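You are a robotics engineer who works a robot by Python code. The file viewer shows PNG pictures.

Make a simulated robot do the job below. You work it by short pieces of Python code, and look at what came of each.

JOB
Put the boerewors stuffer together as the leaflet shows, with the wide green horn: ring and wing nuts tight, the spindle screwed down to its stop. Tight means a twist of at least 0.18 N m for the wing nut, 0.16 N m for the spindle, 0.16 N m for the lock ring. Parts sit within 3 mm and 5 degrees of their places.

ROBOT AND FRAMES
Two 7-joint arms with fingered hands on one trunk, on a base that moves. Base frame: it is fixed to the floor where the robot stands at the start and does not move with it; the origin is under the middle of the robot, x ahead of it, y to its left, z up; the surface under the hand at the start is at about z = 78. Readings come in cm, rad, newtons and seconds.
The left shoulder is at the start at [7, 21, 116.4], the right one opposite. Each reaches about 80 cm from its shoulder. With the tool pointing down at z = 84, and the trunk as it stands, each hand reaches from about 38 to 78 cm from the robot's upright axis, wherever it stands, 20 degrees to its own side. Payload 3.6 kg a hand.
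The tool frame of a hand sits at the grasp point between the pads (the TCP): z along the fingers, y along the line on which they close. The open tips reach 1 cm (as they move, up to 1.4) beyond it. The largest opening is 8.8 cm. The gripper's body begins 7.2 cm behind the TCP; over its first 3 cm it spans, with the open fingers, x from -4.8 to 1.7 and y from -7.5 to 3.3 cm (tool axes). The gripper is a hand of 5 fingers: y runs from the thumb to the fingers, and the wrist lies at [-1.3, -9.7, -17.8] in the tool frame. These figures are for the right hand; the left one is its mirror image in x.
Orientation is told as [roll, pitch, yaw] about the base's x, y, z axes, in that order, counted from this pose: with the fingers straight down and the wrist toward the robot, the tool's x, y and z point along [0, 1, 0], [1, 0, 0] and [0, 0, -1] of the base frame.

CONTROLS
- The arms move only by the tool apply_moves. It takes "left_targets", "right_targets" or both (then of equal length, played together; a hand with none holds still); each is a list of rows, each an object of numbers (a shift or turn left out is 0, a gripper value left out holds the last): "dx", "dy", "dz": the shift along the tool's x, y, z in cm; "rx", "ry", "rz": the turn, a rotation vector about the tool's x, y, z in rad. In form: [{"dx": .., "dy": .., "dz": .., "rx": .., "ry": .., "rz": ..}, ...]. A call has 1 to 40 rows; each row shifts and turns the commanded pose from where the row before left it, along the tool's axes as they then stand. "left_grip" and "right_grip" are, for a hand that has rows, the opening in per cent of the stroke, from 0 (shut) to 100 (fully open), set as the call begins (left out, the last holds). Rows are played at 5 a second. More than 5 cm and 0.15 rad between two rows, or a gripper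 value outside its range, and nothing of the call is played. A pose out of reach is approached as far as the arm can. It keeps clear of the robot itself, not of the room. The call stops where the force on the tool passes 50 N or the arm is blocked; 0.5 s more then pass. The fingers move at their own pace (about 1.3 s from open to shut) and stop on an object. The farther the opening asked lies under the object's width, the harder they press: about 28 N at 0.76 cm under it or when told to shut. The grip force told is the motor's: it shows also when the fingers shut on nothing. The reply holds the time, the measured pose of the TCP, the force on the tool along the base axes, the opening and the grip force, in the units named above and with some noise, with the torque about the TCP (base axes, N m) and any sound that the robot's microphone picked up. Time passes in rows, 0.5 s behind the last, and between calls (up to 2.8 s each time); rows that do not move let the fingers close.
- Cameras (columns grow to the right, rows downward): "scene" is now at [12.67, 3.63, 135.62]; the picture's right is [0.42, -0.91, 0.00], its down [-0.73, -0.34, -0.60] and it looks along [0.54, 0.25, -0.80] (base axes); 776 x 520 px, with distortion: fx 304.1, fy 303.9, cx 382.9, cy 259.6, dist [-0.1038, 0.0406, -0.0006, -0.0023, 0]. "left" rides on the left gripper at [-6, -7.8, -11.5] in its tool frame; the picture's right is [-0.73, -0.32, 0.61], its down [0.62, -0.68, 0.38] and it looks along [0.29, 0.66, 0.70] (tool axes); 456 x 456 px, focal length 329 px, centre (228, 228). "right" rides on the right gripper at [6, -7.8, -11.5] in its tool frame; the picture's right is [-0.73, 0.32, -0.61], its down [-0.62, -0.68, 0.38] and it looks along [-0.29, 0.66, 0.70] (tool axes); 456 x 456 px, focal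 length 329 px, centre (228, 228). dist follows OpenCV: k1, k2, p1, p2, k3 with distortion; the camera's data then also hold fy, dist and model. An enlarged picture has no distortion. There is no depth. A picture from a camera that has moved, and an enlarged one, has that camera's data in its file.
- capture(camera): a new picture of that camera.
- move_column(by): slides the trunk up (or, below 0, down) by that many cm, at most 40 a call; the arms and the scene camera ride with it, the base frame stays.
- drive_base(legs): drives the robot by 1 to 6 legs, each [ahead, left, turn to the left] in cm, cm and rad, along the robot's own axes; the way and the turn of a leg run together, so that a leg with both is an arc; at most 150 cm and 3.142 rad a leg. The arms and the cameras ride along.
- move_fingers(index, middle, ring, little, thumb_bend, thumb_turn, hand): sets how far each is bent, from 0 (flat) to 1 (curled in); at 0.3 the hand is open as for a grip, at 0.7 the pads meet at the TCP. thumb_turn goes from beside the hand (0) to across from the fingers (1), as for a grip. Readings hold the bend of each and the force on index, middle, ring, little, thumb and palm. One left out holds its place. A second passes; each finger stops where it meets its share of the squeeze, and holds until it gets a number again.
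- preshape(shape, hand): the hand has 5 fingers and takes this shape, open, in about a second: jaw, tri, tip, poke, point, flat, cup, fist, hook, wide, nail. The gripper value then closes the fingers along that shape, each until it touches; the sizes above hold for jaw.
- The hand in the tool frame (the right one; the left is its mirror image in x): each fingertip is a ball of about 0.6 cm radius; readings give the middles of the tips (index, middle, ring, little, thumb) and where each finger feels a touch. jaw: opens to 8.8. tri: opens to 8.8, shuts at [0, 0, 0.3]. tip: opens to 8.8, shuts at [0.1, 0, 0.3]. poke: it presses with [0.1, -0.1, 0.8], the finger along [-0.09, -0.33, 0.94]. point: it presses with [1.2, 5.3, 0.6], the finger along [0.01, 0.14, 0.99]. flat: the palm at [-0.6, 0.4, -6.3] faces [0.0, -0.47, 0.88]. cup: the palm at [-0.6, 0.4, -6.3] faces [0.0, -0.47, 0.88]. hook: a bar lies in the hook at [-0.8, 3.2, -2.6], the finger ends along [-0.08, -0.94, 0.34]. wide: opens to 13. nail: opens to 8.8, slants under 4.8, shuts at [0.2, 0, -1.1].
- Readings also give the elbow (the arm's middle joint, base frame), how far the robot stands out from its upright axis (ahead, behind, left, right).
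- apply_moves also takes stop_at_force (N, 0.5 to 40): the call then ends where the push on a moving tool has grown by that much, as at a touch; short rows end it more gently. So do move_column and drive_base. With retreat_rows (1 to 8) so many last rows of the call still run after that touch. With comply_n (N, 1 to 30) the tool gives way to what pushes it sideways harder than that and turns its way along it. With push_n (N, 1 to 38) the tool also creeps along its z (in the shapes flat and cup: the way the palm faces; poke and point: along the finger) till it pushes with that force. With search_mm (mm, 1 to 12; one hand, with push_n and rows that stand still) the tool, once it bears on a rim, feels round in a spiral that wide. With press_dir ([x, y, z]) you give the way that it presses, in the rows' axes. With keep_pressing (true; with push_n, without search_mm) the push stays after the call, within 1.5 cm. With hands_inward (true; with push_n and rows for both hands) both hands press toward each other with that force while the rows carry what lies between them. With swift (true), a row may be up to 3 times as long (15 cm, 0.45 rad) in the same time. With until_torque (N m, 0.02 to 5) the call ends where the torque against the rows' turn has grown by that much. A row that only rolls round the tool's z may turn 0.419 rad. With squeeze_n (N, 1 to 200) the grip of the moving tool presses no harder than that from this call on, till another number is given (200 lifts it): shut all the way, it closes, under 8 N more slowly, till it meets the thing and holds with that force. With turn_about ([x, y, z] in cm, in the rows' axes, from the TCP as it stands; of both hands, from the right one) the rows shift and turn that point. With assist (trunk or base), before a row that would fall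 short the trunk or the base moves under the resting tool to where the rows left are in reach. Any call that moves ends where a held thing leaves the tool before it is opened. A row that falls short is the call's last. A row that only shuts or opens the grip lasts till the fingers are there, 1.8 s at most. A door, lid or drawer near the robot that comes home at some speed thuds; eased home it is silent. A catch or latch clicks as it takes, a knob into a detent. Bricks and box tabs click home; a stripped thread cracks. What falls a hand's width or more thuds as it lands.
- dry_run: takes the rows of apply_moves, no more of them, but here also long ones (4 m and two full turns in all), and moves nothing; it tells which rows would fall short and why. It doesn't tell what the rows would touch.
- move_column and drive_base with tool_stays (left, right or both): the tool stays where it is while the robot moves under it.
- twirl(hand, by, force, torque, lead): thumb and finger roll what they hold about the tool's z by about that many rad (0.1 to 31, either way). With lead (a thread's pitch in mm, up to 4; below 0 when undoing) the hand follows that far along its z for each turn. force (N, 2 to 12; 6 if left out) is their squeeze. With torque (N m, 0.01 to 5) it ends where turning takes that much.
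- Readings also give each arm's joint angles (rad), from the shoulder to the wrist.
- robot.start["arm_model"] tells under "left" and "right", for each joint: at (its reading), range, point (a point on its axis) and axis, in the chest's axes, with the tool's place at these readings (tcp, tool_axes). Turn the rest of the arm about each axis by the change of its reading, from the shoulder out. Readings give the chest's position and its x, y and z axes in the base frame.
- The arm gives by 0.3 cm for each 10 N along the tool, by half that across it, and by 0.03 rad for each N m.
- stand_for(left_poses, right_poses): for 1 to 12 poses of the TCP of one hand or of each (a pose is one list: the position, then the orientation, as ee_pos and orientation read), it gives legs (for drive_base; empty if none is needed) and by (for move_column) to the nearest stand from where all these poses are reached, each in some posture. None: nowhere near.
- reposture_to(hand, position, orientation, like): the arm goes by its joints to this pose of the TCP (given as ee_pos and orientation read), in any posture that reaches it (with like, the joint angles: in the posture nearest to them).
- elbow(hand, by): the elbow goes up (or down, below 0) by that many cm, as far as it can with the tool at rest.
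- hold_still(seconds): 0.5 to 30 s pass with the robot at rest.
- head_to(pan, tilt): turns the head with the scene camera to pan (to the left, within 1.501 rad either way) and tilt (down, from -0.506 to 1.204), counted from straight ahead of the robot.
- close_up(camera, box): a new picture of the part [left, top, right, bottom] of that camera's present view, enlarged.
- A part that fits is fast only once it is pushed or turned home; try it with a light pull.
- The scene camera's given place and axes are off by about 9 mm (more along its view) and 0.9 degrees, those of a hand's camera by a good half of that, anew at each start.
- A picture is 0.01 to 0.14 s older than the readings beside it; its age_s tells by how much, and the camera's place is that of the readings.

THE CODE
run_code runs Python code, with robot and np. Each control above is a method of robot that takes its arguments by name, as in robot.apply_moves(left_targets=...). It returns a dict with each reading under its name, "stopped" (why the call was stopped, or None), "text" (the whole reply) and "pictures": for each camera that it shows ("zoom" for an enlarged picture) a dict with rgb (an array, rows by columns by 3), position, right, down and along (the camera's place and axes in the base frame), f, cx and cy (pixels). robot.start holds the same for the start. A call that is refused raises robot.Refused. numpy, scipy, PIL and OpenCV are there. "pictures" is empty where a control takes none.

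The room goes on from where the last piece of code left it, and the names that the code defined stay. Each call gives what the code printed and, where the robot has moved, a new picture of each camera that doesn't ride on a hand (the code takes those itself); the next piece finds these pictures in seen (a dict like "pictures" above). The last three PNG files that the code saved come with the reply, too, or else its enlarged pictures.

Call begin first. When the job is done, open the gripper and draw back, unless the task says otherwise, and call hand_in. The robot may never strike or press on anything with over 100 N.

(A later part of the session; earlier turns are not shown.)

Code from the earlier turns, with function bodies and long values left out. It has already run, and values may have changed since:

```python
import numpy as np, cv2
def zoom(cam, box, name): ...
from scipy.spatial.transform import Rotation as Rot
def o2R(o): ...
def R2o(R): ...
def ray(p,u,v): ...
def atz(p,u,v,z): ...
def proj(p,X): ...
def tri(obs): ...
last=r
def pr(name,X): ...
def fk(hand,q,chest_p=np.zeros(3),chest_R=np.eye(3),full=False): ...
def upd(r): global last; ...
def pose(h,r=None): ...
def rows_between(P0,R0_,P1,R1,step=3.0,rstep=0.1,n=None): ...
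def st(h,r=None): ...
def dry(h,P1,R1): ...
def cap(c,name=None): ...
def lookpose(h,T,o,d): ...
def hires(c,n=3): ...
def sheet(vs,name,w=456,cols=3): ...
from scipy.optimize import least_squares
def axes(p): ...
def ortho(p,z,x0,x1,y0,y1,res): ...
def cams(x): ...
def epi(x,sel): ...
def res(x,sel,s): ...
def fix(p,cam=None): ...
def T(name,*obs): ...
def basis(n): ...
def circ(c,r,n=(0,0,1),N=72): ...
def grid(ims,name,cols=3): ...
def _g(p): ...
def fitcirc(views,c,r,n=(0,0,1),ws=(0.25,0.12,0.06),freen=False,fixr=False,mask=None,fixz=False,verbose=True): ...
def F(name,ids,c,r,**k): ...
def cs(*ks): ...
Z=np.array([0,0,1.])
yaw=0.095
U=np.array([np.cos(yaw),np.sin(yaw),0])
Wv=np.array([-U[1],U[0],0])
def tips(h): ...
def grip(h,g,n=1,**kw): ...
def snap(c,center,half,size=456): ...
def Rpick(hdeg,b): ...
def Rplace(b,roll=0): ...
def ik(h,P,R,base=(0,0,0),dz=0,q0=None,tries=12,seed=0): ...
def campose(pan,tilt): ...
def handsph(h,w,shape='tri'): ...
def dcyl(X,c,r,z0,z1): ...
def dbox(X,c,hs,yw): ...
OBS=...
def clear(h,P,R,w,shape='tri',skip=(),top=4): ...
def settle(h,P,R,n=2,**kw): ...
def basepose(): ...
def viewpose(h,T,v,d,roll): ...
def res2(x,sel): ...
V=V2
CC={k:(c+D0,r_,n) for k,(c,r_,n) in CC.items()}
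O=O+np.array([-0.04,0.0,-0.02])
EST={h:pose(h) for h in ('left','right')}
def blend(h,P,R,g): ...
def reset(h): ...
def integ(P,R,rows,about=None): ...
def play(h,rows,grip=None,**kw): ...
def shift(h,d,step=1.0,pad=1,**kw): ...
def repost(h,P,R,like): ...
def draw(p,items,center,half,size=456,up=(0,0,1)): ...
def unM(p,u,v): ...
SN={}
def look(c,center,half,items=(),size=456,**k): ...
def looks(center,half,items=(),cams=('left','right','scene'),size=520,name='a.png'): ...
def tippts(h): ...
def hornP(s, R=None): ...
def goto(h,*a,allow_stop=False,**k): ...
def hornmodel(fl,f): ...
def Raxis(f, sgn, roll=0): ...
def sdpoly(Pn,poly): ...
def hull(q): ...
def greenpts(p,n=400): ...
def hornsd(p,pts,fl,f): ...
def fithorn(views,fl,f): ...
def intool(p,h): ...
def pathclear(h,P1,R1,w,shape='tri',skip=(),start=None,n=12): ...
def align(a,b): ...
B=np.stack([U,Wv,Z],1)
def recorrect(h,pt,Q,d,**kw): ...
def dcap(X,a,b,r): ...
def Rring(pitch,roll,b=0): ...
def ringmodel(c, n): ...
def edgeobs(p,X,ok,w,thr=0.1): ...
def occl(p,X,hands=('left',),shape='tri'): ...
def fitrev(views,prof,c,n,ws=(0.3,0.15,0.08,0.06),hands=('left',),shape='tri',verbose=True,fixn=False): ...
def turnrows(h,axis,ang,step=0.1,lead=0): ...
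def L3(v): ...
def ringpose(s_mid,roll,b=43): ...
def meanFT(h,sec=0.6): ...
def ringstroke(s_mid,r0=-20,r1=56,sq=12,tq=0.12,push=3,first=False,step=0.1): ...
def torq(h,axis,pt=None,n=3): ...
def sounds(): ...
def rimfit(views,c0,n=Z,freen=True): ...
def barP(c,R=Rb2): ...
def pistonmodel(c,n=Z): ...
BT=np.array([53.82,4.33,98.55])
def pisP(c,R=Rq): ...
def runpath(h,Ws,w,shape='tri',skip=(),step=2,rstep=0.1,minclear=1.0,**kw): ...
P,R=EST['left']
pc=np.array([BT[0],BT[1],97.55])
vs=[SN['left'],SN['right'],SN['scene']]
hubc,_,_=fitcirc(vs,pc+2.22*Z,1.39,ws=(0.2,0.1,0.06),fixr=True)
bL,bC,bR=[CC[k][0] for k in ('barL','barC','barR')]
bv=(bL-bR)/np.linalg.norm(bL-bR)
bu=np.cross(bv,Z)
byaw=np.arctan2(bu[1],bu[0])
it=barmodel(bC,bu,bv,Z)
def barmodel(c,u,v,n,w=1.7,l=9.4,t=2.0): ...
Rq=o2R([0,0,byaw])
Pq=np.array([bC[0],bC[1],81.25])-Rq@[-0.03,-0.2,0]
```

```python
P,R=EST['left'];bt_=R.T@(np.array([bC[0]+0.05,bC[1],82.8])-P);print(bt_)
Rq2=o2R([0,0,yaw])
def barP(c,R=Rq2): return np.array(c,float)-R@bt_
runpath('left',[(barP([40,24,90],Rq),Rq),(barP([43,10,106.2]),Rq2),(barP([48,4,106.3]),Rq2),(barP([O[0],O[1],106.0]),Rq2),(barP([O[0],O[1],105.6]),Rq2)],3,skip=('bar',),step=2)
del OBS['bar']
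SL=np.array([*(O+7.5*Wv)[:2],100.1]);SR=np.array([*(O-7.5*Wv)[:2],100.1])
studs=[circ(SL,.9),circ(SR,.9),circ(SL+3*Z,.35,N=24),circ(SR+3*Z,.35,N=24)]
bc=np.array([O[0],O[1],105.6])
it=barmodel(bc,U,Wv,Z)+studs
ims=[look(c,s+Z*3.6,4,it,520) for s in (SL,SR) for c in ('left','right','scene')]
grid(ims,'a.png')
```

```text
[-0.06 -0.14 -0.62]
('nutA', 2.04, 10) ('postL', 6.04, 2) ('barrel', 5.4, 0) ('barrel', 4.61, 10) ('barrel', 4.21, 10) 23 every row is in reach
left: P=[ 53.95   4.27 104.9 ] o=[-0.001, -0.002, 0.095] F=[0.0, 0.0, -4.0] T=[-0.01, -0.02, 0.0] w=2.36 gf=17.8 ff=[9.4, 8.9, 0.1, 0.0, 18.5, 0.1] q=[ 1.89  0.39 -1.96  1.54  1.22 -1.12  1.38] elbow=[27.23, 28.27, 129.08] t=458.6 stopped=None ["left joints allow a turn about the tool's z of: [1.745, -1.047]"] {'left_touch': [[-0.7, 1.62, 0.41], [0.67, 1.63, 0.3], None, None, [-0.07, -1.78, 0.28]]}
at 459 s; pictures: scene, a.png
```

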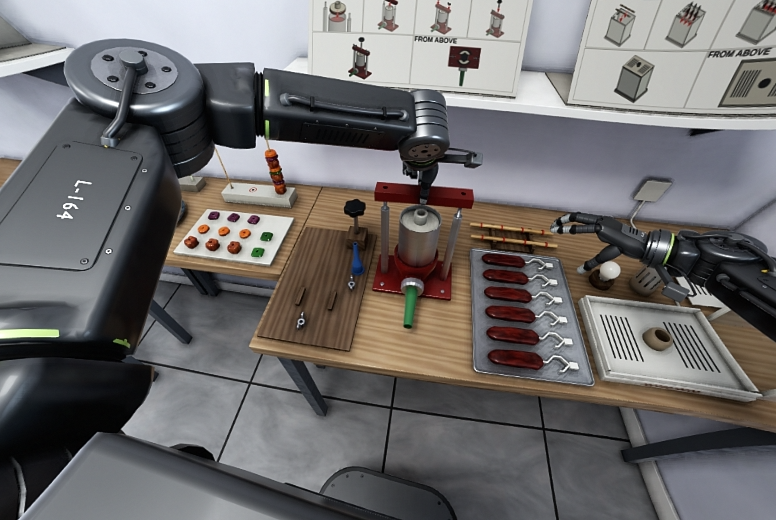

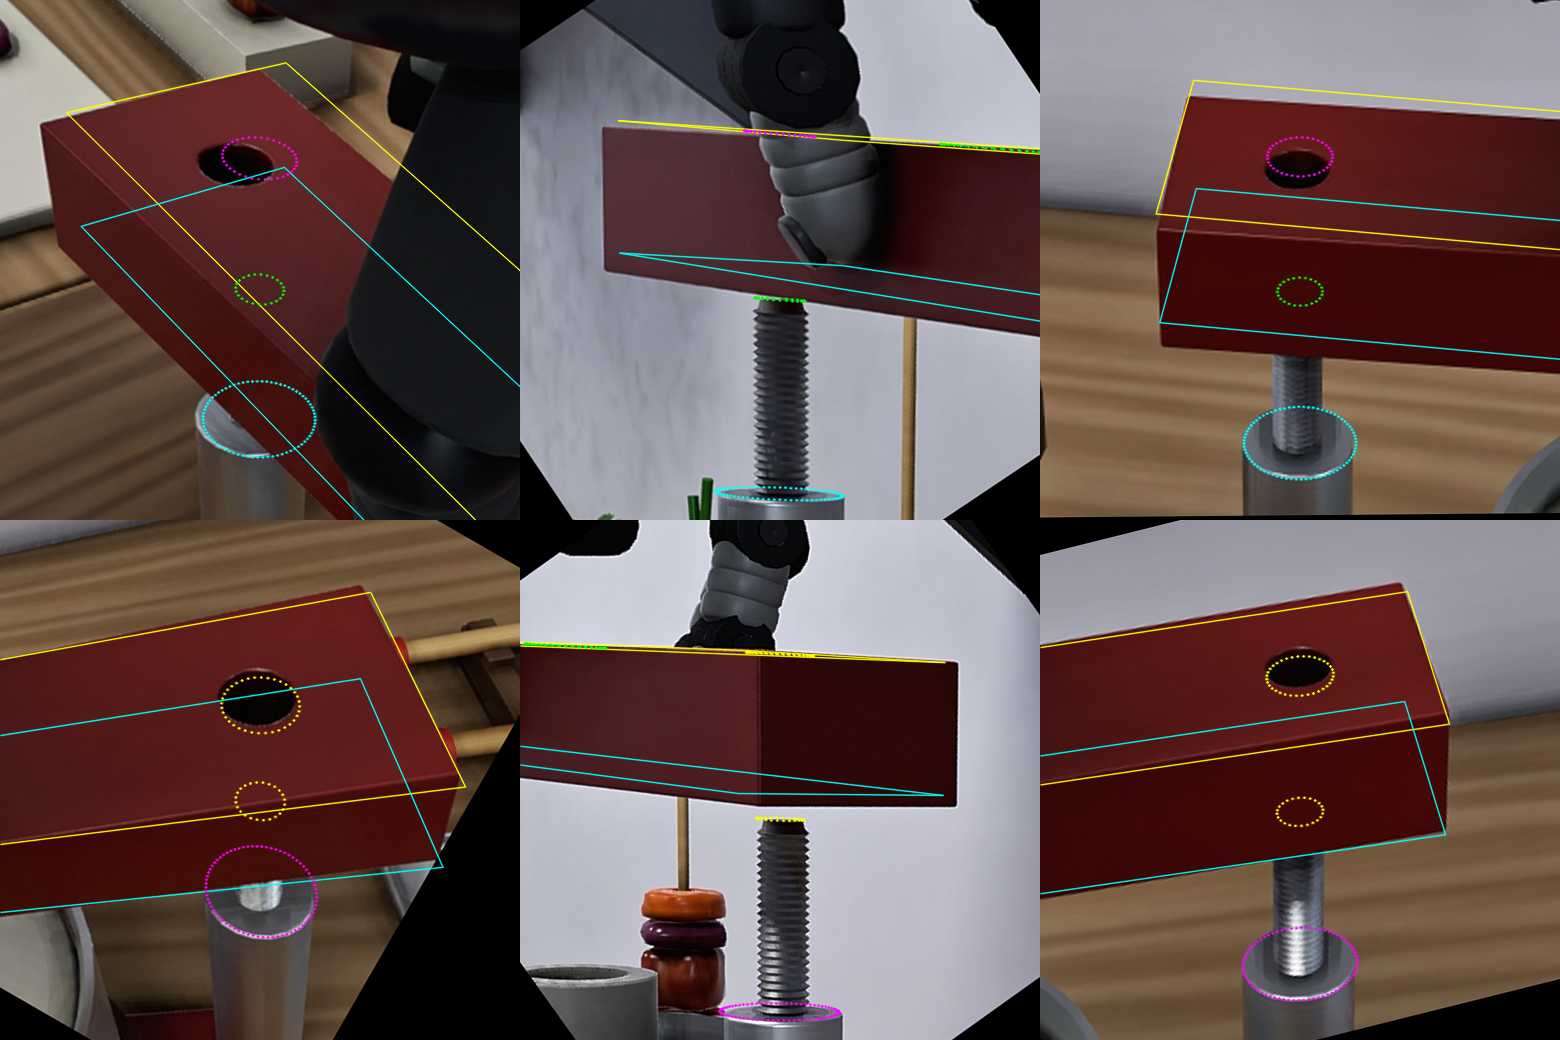

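```python
def seg(a,b,n=30): return a+(b-a)*np.linspace(0.04,0.96,n)[:,None]
def edgeobs2(p,X,ok,w,closed):
    if closed: return edgeobs(p,X,ok,w)
    Xe=np.vstack([2*X[0]-X[1],X,2*X[-1]-X[-2]]);o=edgeobs(p,Xe,np.r_[False,ok,False],w)
    return o[0][1:-1],o[1][1:-1],o[2][1:-1],o[3]
def cylsil(p,a,b,r,n=25):
    ax=(b-a)/np.linalg.norm(b-a);v=p['position']-a;v-=ax*(v@ax);d=np.linalg.norm(v);v/=d;s=np.cross(ax,v)
    return [seg(a,b,n)+r*(v*r/d+k*s*np.sqrt(1-(r/d)**2)) for k in (1,-1)]
def staticfeat(p,shoulders=True):
    out=[]
    for S_ in (SL,SR):
        for X in cylsil(p,S_-Z*3.5,S_-Z*0.2,0.9): out.append((X,np.ones(len(X),bool),False))
        if shoulders:
            X=circ(S_,0.9,N=48);v=p['position']-S_;out.append((X,((X-S_)@v>0),True))
    X=circ(BT,4.41,N=90);v=p['position']-BT
    out.append((X,np.abs(((X-BT)/4.41)@(v/np.linalg.norm(v)))>-1,True))
    return out
def register(p,w=(0.2,0.1,0.06),feat=staticfeat,shape='tri',verbose=True):
    q=dict(p)
    for ww in w:
        obs=[(X,)+edgeobs2(q,X,ok&occl(q,X,('left',),shape),ww,cl) for X,ok,cl in feat(q)]
        def rs(z):
            return np.concatenate([np.sum((proj(q,X-z)-u)*nn,1)[ok]*sc for X,ok,u,nn,sc in obs]+[(q['position']+z-p['position'])*0.3])
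        o=least_squares(rs,np.zeros(3),loss='cauchy',f_scale=ww/3);q['position']=q['position']+o.x
    if verbose: print('reg',p['cam'],q['position']-p['position'],'res %.3f'%np.median(np.abs(o.fun)),len(o.fun))
    return q
def fitrigid(views,feat,c,Rm,ws=(0.3,0.15,0.08,0.05),shape='tri',prior=(0.01,)*6):
    for w in ws:
        obs=[]
        for p in views:
            cam=Rm.T@(p['position']-c)
            for Xl,ok,cl in feat(cam):
                X=Xl@Rm.T+c;obs.append((p,X-c)+edgeobs2(p,X,ok&occl(p,X,('left',),shape),w,cl))
        def rs(z):
            R=Rot.from_rotvec(z[3:]).as_matrix()
            return np.concatenate([np.sum((proj(p,c+z[:3]+X@R.T)-u)*nn,1)[ok]*sc for p,X,ok,u,nn,sc in obs]+[z*np.array(prior)])
        o=least_squares(rs,np.zeros(6),loss='cauchy',f_scale=w/4);c=c+o.x[:3];Rm=Rot.from_rotvec(o.x[3:]).as_matrix()@Rm
    print('fit res %.3f'%np.median(np.abs(o.fun)),len(o.fun))
    return c,Rm
def barfeat(cam,hs=np.array([1.7,9.4,1.1])):
    out=[];c0=np.array([0,0,-1.1]);cm=cam-c0
    for ax in range(3):
        i,j=[k for k in range(3) if k!=ax]
        for si in (1,-1):
            for sj in (1,-1):
                vi=si*cm[i]>hs[i];vj=sj*cm[j]>hs[j]
                if vi!=vj:
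                    a=np.zeros(3);a[i]=si*hs[i];a[j]=sj*hs[j];b=a.copy();a[ax]=-hs[ax];b[ax]=hs[ax]
                    X=seg(a,b,60 if ax==1 else 25)+c0;out.append((X,np.ones(len(X),bool),False))
    if cam[2]>3:
        for k,r in ((1,.49),(0,.66),(-1,.49)): out.append((circ([0,7.5*k,0],r,N=48),np.ones(48,bool),True))
    return out
def barlook(bc,Rm):
    vs=[register(snap(c,np.array([O[0],O[1],102.]),h_)) for c,h_ in (('left',12),('right',8),('scene',7.5))]
    bc,Rm=fitrigid(vs,barfeat,bc,Rm)
    for nm,k,S_ in (('L',1,SL),('R',-1,SR)): print(nm,'hole bottom vs stud tip',(bc+Rm@[0,7.5*k,-2.2]-S_-3*Z)@B)
    print('rot',np.round(Rot.from_matrix(B.T@Rm).as_rotvec(),3).tolist())
    it=barmodel(bc,*Rm.T,t=2.2)+studs
    grid([draw(v,it,s+Z*3.2,4,520) for s in (SL,SR) for v in vs],'a.png')
    return bc,Rm
bc,Rm=barlook(bc,Rot.from_euler('z',0.033).as_matrix()@B)
```

```text
reg left [ 0.09 -0.04  0.02] res 0.020 182
reg right [0.   0.14 0.05] res 0.018 192
reg scene [ 0.09 -0.01 -0.06] res 0.018 212
fit res 0.016 756
L hole bottom vs stud tip [-0.24 -0.03  0.22]
R hole bottom vs stud tip [ 0.16 -0.03  0.34]
rot [-0.008, 0.015, 0.027]
at 459 s; pictures: a.png
```

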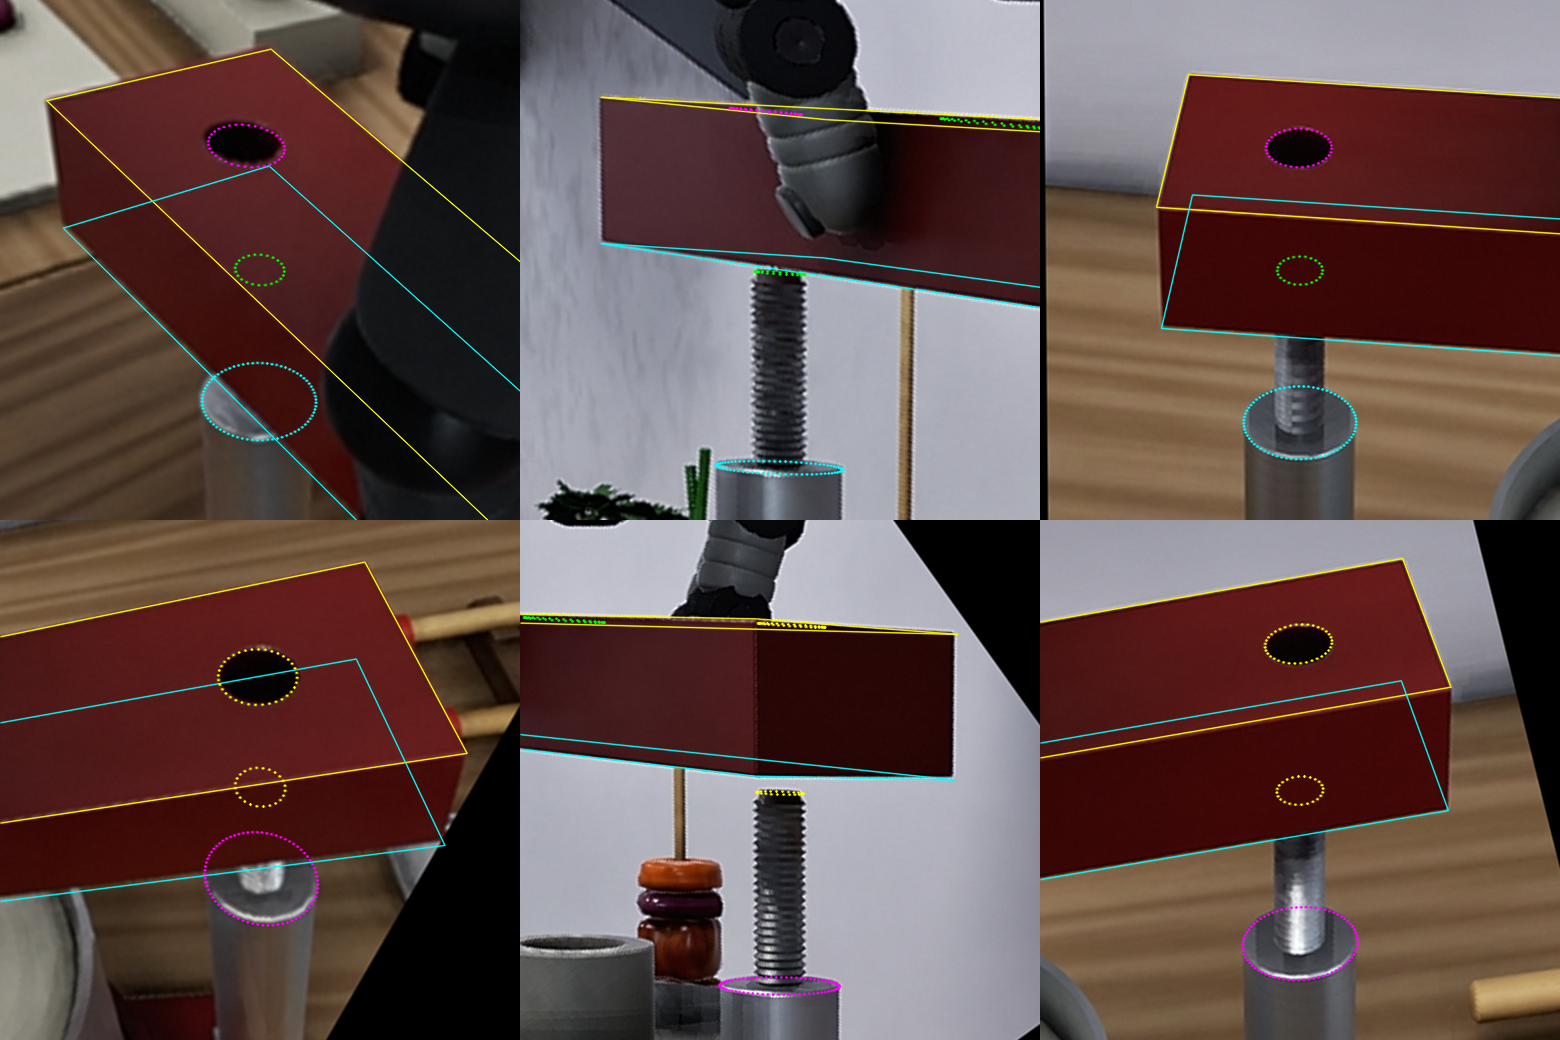

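```python
def barfix(bc,Rm,ztop):
    pt=bc+Rm@[0,0,-2.2];tg=np.array([O[0],O[1],ztop-2.2])
    recorrect('left',pt,B@Rm.T,tg-pt,pad=2)
    return np.array([O[0],O[1],ztop]),B.copy()
bc,Rm=barlook(*barfix(bc,Rm,105.55))
```

```text
left: P=[ 54.01   4.3  104.87] o=[0.01, -0.017, 0.076] F=[-0.1, -1.3, -3.0] T=[0.0, 0.01, 0.0] w=2.38 gf=17.8 ff=[8.9, 9.2, 0.0, 0.0, 18.1, 0.0] q=[ 1.89  0.39 -1.96  1.55  1.2  -1.11  1.38] elbow=[27.23, 28.27, 129.08] t=459.6 stopped=None ["left joints allow a turn about the tool's z of: [1.745, -1.047]"] {'left_mean force': [-0.02, 0.08, -3.51], 'left_touch': [[-0.74, 1.63, 0.35], [0.73, 1.69, 0.33], None, None, [-0.01, -1.77, 0.26]]}
   est err [ 0.01 -0.01 -0.01]
reg left [ 0.1  -0.11  0.04] res 0.021 195
reg right [0.02 0.17 0.04] res 0.017 187
reg scene [ 0.08 -0.01 -0.05] res 0.018 211
fit res 0.014 723
L hole bottom vs stud tip [0.08 0.01 0.34]
R hole bottom vs stud tip [-0.    0.01  0.25]
rot [0.006, 0.004, -0.006]
at 460 s; pictures: scene, a.png
```

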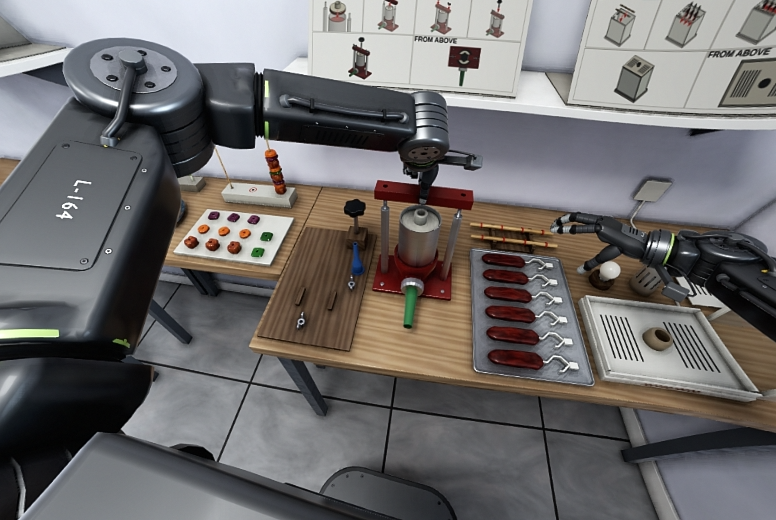

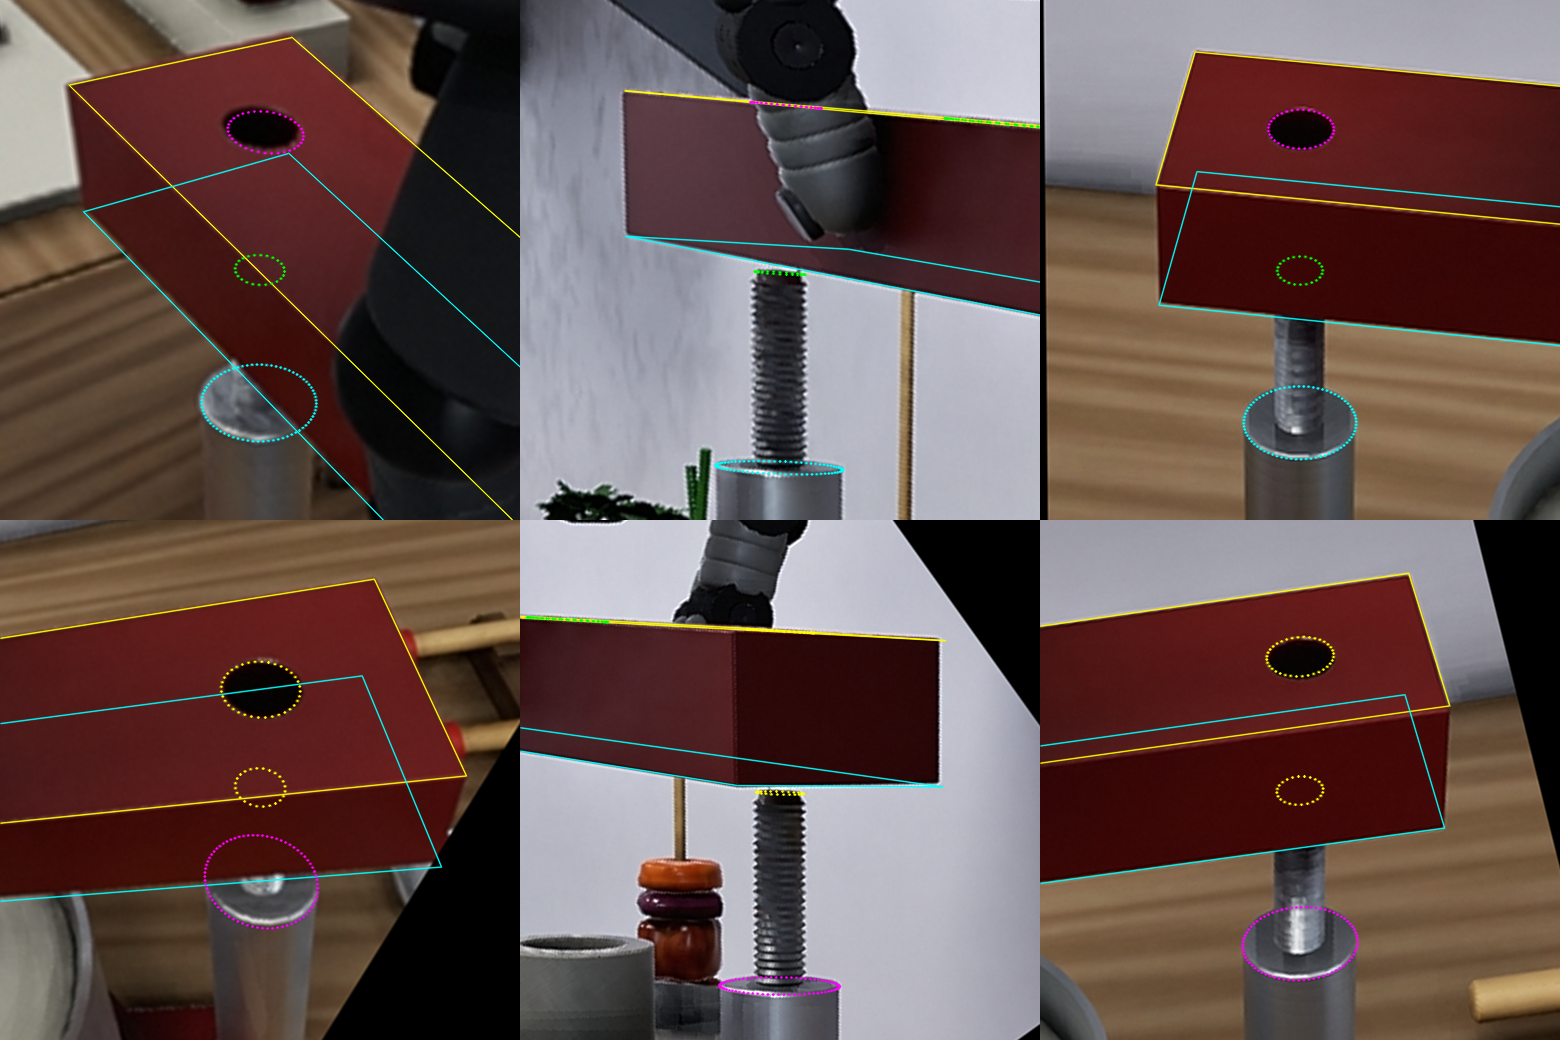

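```python
pt=bc+Rm@[0,0,-2.2]
recorrect('left',pt,Rot.from_rotvec(B@[-0.005,0,0.004]).as_matrix(),-0.03*U,pad=0)
shift('left',-3.6*Z,step=0.25,stop_at_force=3,pad=2);st('left')
P,R=pose('left')
bc=np.array([O[0],O[1],P[2]+0.65]);it=barmodel(bc,U,Wv,Z,t=2.2)+studs
grid([look(c,s+Z*2,4,it,520) for s in (SL,SR) for c in ('left','right','scene')],'a.png')
```

```text
left: P=[ 53.86   4.35 104.97] o=[0.002, -0.019, 0.074] F=[-1.0, 0.4, -3.8] T=[-0.01, -0.03, -0.01] w=2.38 gf=18.0 ff=[8.9, 9.2, 0.0, 0.1, 18.1, 0.0] q=[ 1.89  0.39 -1.96  1.56  1.19 -1.11  1.38] elbow=[26.89, 28.28, 128.93] t=460.2 stopped=None ["left joints allow a turn about the tool's z of: [1.745, -1.047]"] {'left_touch': [[-0.69, 1.64, 0.44], [0.74, 1.58, 0.26], None, None, [0.05, -1.78, 0.27]]}
   est err [-0.03  0.01  0.02]
left: P=[ 53.94   4.45 101.67] o=[0.005, -0.018, 0.075] F=[-0.4, -2.0, -3.1] T=[-0.02, 0.03, 0.04] w=2.38 gf=18.1 ff=[8.9, 9.3, 0.1, 0.0, 18.3, 0.0] q=[ 1.84  0.39 -2.    1.55  1.14 -1.07  1.43] elbow=[27.72, 28.09, 127.72] t=464.0 stopped=stopped in row 16 (left hand): the force on the tool changed by as much as was asked; the commanded pose now lies on the row's line, as far along as the tool got ["left joints allow a turn about the tool's z of: [1.92, -1.222]", "stopped in row 16 (left hand): the force on the tool changed by as much as was asked; the commanded pose now lies on the row's line, as far along as the tool got"] {'left_touch': [[-0.7, 1.6, 0.38], [0.71, 1.56, 0.31], None, None, [0.05, -1.8, 0.27]]}
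at 464 s; pictures: scene, a.png
```

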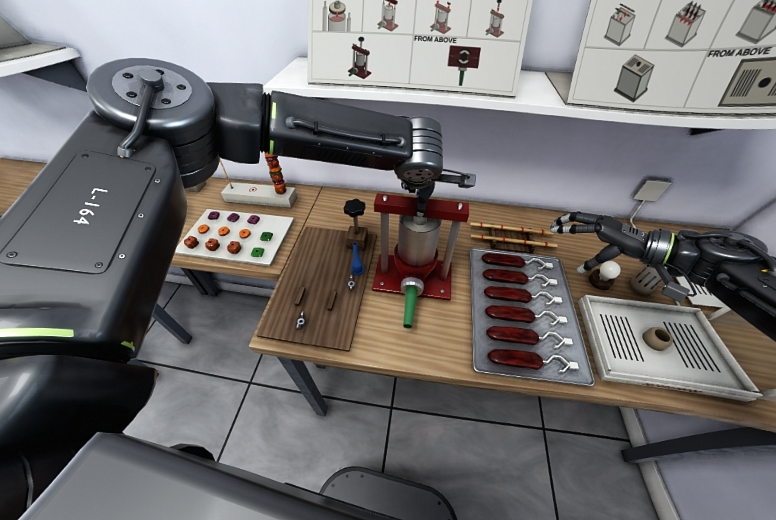

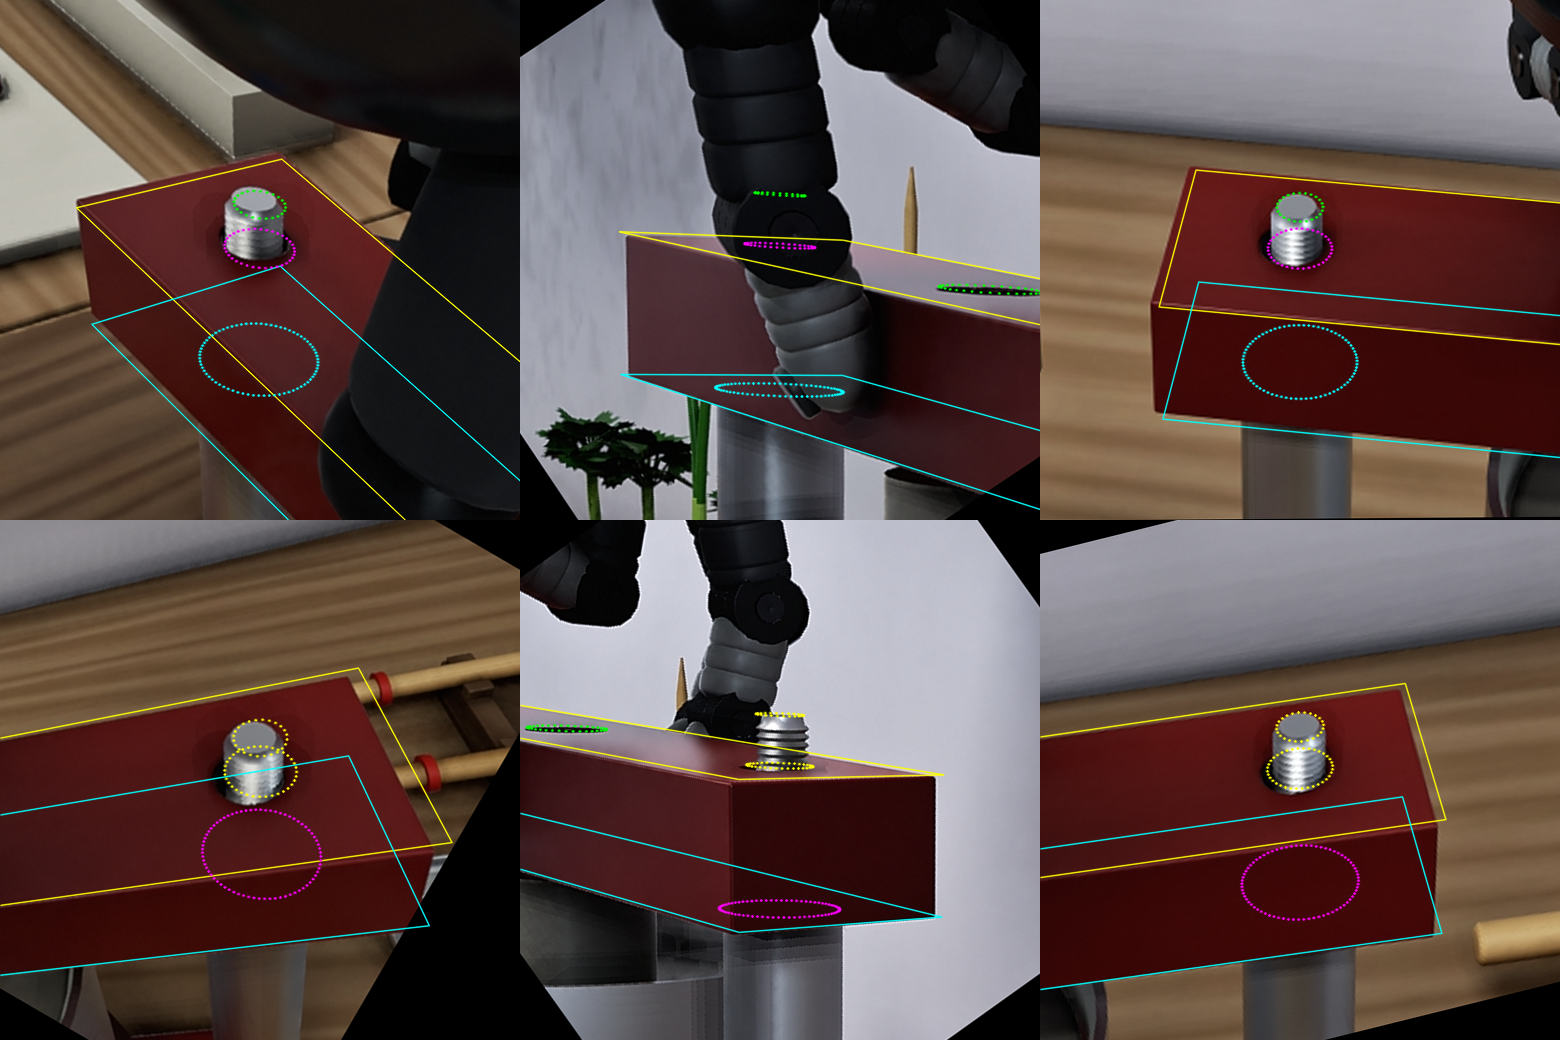

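```python
shift('left',-0.07*Wv-0.12*Z,step=0.1,pad=3);st('left')
play('left',[{}]*4,grip=58)
P,R=EST['left']
goto('left',P+[0,0,5],R,step=1.5,stop_at_force=4,pad=0)
goto('left',[43,10,108],o2R([0,0.1,0]),step=2)
OBS['bar']=lambda X:dbox(X,np.array([O[0],O[1],101.2]),np.array([1.7,9.4,1.1]),yaw)
def sweep(h,P,base,dz_,yaws,q0):
    out=[];q=q0
    for yw in yaws:
        s=ik(h,P,o2R([0,0,np.radians(yw)]),base,dz_,q0=q,tries=1)
        if s: q=s[0][1];out.append(round(float(s[0][0]),2))
        else: out.append(None)
    return out
q0=last['left_joint angles']
for base,dz_ in [((-8,-2.3,0),5),((-8,-2.3,0),20),((-3,-8,0),20),((0,-14,0),22),((0,-22,0),22),((2,-16,0),8)]:
    for nm,S_ in (('L',SL),('R',SR)):
        print(base,dz_,nm,sweep('left',S_+3.5*Z,base,dz_,[0,-40,-80,-100,-120,-140],q0)[::-1],sweep('left',S_+3.5*Z,base,dz_,[20,40,60,80,100],q0))
vs=[register(snap(c,np.array([O[0],O[1],101.]),h_)) for c,h_ in (('left',11),('right',8),('scene',7.5))]
bc,Rm=fitrigid(vs,barfeat,np.array([O[0],O[1],102.3]),B.copy());print((bc-O)@B,bc,np.round(Rot.from_matrix(B.T@Rm).as_rotvec(),3).tolist())
grid([draw(v,barmodel(bc,*Rm.T,t=2.2),bc-Z,10,600) for v in vs],'a.png')
```

```text
left: P=[ 53.95   4.42 101.65] o=[0.003, -0.018, 0.077] F=[-0.2, -0.1, -2.5] T=[0.0, 0.03, 0.07] w=2.38 gf=18.6 ff=[8.9, 9.2, 0.0, 0.1, 18.7, 0.0] q=[ 1.83  0.38 -2.    1.55  1.14 -1.07  1.43] elbow=[27.51, 28.02, 127.74] t=465.0 stopped=None ["left joints allow a turn about the tool's z of: [1.92, -1.222]"] {'left_mean force': [-0.93, -0.24, -1.34], 'left_touch': [[-0.72, 1.59, 0.46], [0.75, 1.59, 0.28], None, None, [0.11, -1.82, 0.27]]}
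left: P=[ 53.95   4.42 106.47] o=[0.003, -0.019, 0.076] F=[-0.1, 0.5, 0.4] T=[-0.02, 0.02, 0.0] w=5.28 gf=0.0 ff=[0.0, 0.0, 0.0, 0.1, 0.1, 0.0] q=[ 1.9   0.4  -1.93  1.55  1.22 -1.14  1.35] elbow=[27.22, 28.8, 129.31] t=469.6 stopped=None ["left joints allow a turn about the tool's z of: [1.745, -1.047]"] 
   est err [ 0.    0.01 -0.03]
left: P=[ 43.06   9.85 107.89] o=[-0.001, 0.099, 0.001] F=[0.1, 0.5, 0.7] T=[-0.04, 0.0, 0.01] w=5.28 gf=0.1 ff=[0.0, 0.0, 0.0, 0.1, 0.0, 0.0] q=[ 2.03  0.71 -1.93  2.    1.32 -1.22  1.35] elbow=[21.71, 37.16, 131.06] t=471.6 stopped=None ["left joints allow a turn about the tool's z of: [1.92, -1.396]"] 
   est err [ 0.03 -0.08 -0.06]
(-8, -2.3, 0) 5 L [None, None, 0.01, 0.25, 0.49, 0.36] [0.27, 0.2, 0.11, 0.0, None]
(-8, -2.3, 0) 5 R [None, None, 0.0, 0.29, 0.5, 0.34] [0.23, 0.1, 0.0, None, None]
(-8, -2.3, 0) 20 L [None, None, 0.08, 0.35, 0.62, 0.42] [0.29, 0.21, 0.13, 0.02, None]
(-8, -2.3, 0) 20 R [None, None, None, 0.39, 0.6, 0.37] [0.25, 0.12, 0.0, None, None]
(-3, -8, 0) 20 L [None, 0.0, 0.2, 0.4, 0.64, 0.41] [0.25, 0.18, 0.15, 0.1, 0.02]
(-3, -8, 0) 20 R [None, 0.0, 0.28, 0.48, 0.59, 0.33] [0.24, 0.17, 0.08, 0.0, None]
(0, -14, 0) 22 L [None, 0.01, 0.2, 0.39, 0.68, 0.47] [0.27, 0.15, 0.12, 0.11, 0.05]
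(0, -14, 0) 22 R [None, 0.11, 0.32, 0.5, 0.61, 0.32] [0.21, 0.17, 0.13, 0.07, 0.0]
(0, -22, 0) 22 L [None, None, 0.07, 0.28, 0.65, 0.6] [0.39, 0.21, 0.12, 0.1, 0.08]
(0, -22, 0) 22 R [None, 0.05, 0.25, 0.44, 0.66, 0.39] [0.23, 0.16, 0.14, 0.11, 0.04]
(2, -16, 0) 8 L [None, 0.0, 0.1, 0.27, 0.51, 0.33] [0.18, 0.12, 0.06, 0.0, None]
(2, -16, 0) 8 R [None, 0.07, 0.25, 0.41, 0.51, 0.3] [0.23, 0.2, 0.11, 0.04, None]
reg left [ 0.15 -0.11  0.09] res 0.028 92
reg right [-0.01  0.1   0.08] res 0.014 162
reg scene [ 0.06 -0.03 -0.2 ] res 0.014 98
fit res 0.022 593
[ 0.    0.13 18.81] [ 53.85   4.41 102.36] [-0.0, 0.004, -0.014]
at 472 s; pictures: scene, a.png
```

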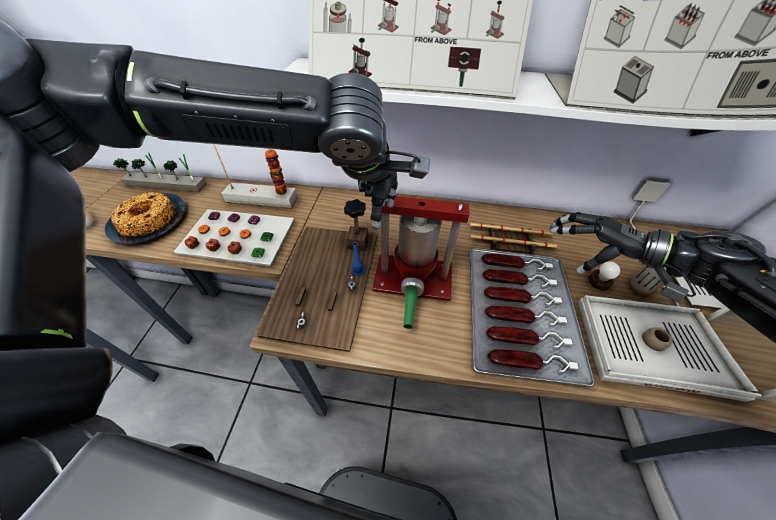

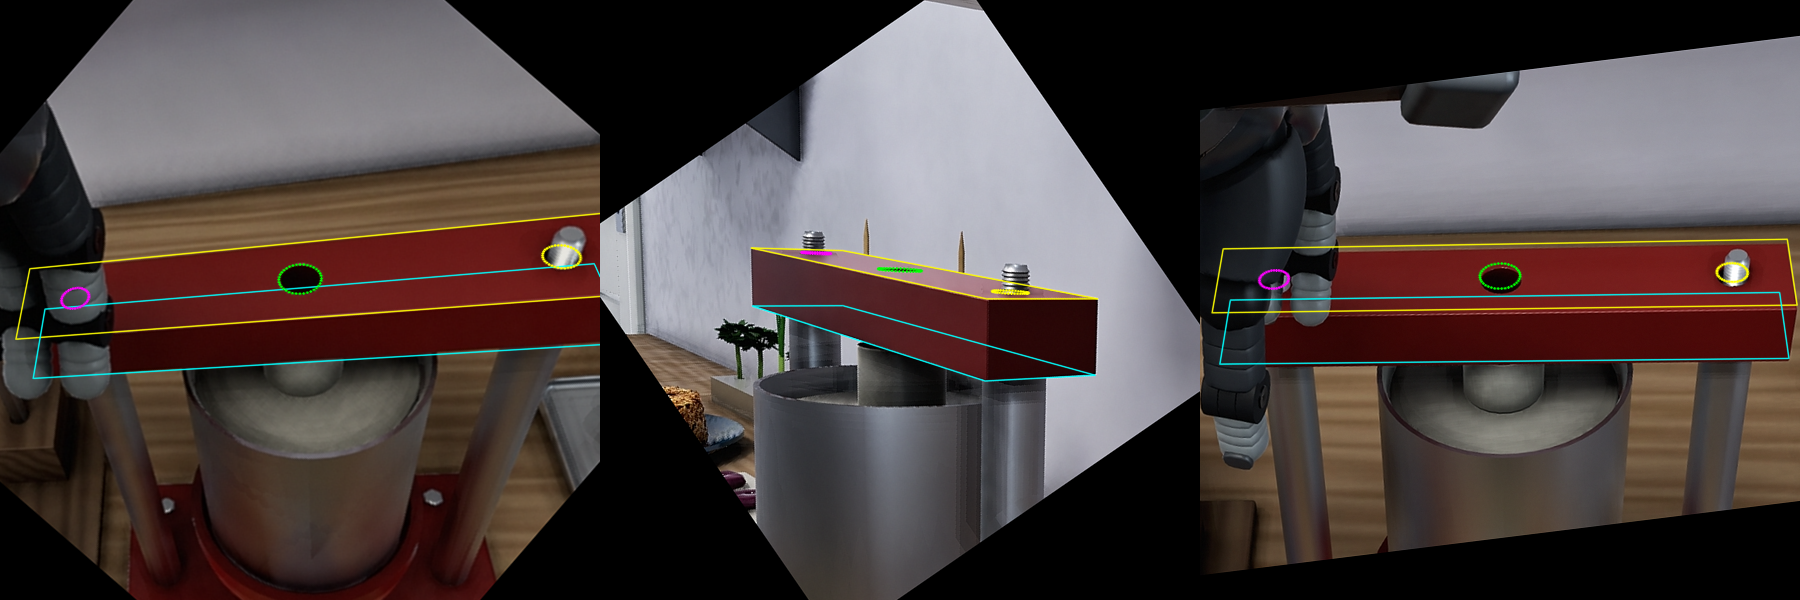

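```python
upd(robot.move_column(by=12,tool_stays='both'));print(last['stopped'])
upd(robot.drive_base(legs=[[5.5,-8,0]],tool_stays='both'));print(last['stopped'],last['robot x, y, heading'],last['chest position']);reset('left');reset('right')
st('left');st('right')
upd(robot.head_to(pan=0.33,tilt=0.85))
upd(robot.preshape(shape='tip',hand='left'))
for g in (40,30,20):
    play('left',[{}]*3,grip=g);tips('left')
play('left',[{}]*3,grip=36)
NA=CC['nutA in'][0].copy();NB=CC['nutB in'][0].copy()
OBS['nutA']=lambda X:dbox(X,np.array([NA[0],NA[1],79.8]),np.array([2.1,.8,1.05]),0.17)
OBS['nutB']=lambda X:dbox(X,np.array([NB[0],NB[1],79.8]),np.array([2.1,.8,1.05]),0.32)
for N_,a in ((NB,0.32),(NA,0.17)):
    R=o2R([0,0,a-np.pi/2]);P=np.array([N_[0],N_[1],79.8])
    print(clear('left',P,R,3.2,'tip',top=5),dry('left',P,R).split('\n')[0])
```

```text
None
None [-2.24, -9.89, 0.005] [-2.08, -9.84, 132.67]
left: P=[ 43.15   9.99 107.98] o=[-0.003, 0.099, 0.001] F=[-0.2, -0.6, 0.0] T=[0.01, -0.01, 0.0] w=5.28 gf=0.0 ff=[0.1, 0.0, 0.0, 0.0, 0.0, 0.0] q=[ 1.89  1.   -2.16  2.25  0.92 -1.08  1.46] elbow=[22.62, 35.63, 136.99] t=476.6 stopped=None  
right: P=[ 50.83 -24.53 100.06] o=[0.117, -0.645, 1.101] F=[-0.5, 0.0, 0.6] T=[0.02, 0.02, 0.03] w=8.76 gf=0.0 ff=[0.0, 0.1, 0.1, 0.0, 0.0, 0.1] q=[ 0.82  0.92 -1.25  1.45 -0.41  0.64  1.45] elbow=[20.55, -53.79, 119.39] t=476.6 stopped=None  
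tip 3.48 [0.54, 0.93, 0.95, 0.96, 0.54, 1.0] [[0.0, 2.27, 0.33], [0.74, -0.35, -3.95], [2.13, -0.59, -4.7], [2.96, -0.67, -5.21], [-0.06, -2.39, 0.23]]
tip 2.68 [0.58, 0.93, 0.95, 0.96, 0.58, 1.0] [[-0.05, 1.82, 0.24], [0.7, -0.33, -3.99], [2.1, -0.61, -4.57], [3.15, -0.68, -5.19], [-0.07, -2.06, 0.28]]
tip 1.68 [0.62, 0.93, 0.95, 0.96, 0.62, 1.0] [[-0.05, 1.4, 0.46], [0.7, -0.33, -3.99], [2.1, -0.55, -4.67], [3.13, -0.67, -5.15], [0.0, -1.43, 0.16]]
[('blue', -0.35, 23), ('board', -0.0, 5), ('nutB', 0.35, 14), ('table', 0.8, 5), ('plate', 2.49, 1)] every row is in reach
[('board', -0.0, 5), ('nutA', 0.35, 14), ('table', 0.8, 5), ('nutB', 8.82, 11), ('table2', 11.48, 12)] every row is in reach
at 485 s; pictures: scene
```

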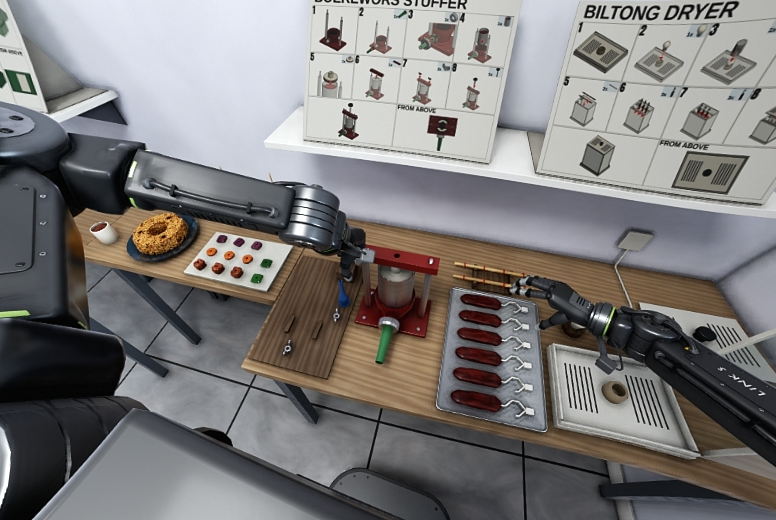

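```python
Ra=o2R([0,0,0.17-np.pi/2]);Pa=np.array([NA[0],NA[1],79.85])-Ra@[0,-0.08,0]
runpath('left',[(np.array([38,20,97]),o2R([0,0,-0.8])),(Pa+[0,0,2.5],Ra)],3.2,'tip',step=2.5,minclear=0.5)
def nutmodel(c,n,wd):
    s=np.cross(n,wd)
    out=[circ(c,0.8,n,40),circ(c,0.42,n,30),circ(c-1.2*n,0.87,n,40)]
    for k in (1,-1): out.append(np.array([c+k*a*wd+b*n for a,b in ((0.8,0),(1.35,0.9),(2.0,0.9),(2.15,0.6),(2.15,-0.45),(0.87,-1.0))]))
    return out
wd=np.array([np.cos(.17),np.sin(.17),0])
looks(NA+[0,0,0.8],3.5,nutmodel(NA,Z,wd)+tippts('left'),cams=('left','scene'),size=700)
```

```text
('bar', 6.95, 1) ('nutA', 1.08, 5) 16 every row is in reach
left: P=[33.68 26.37 82.55] o=[-0.005, -0.003, -1.397] F=[0.3, 0.3, -0.8] T=[-0.04, 0.01, 0.01] w=3.27 gf=0.1 ff=[0.0, 0.0, 0.0, 0.1, 0.1, 0.1] q=[ 0.95  1.19 -1.87  1.39  2.54 -0.65 -2.  ] elbow=[15.21, 38.41, 123.43] t=488.8 stopped=None ["left joints allow a turn about the tool's z of: [2.269, -1.396]"]
at 489 s; pictures: scene, a.png
```

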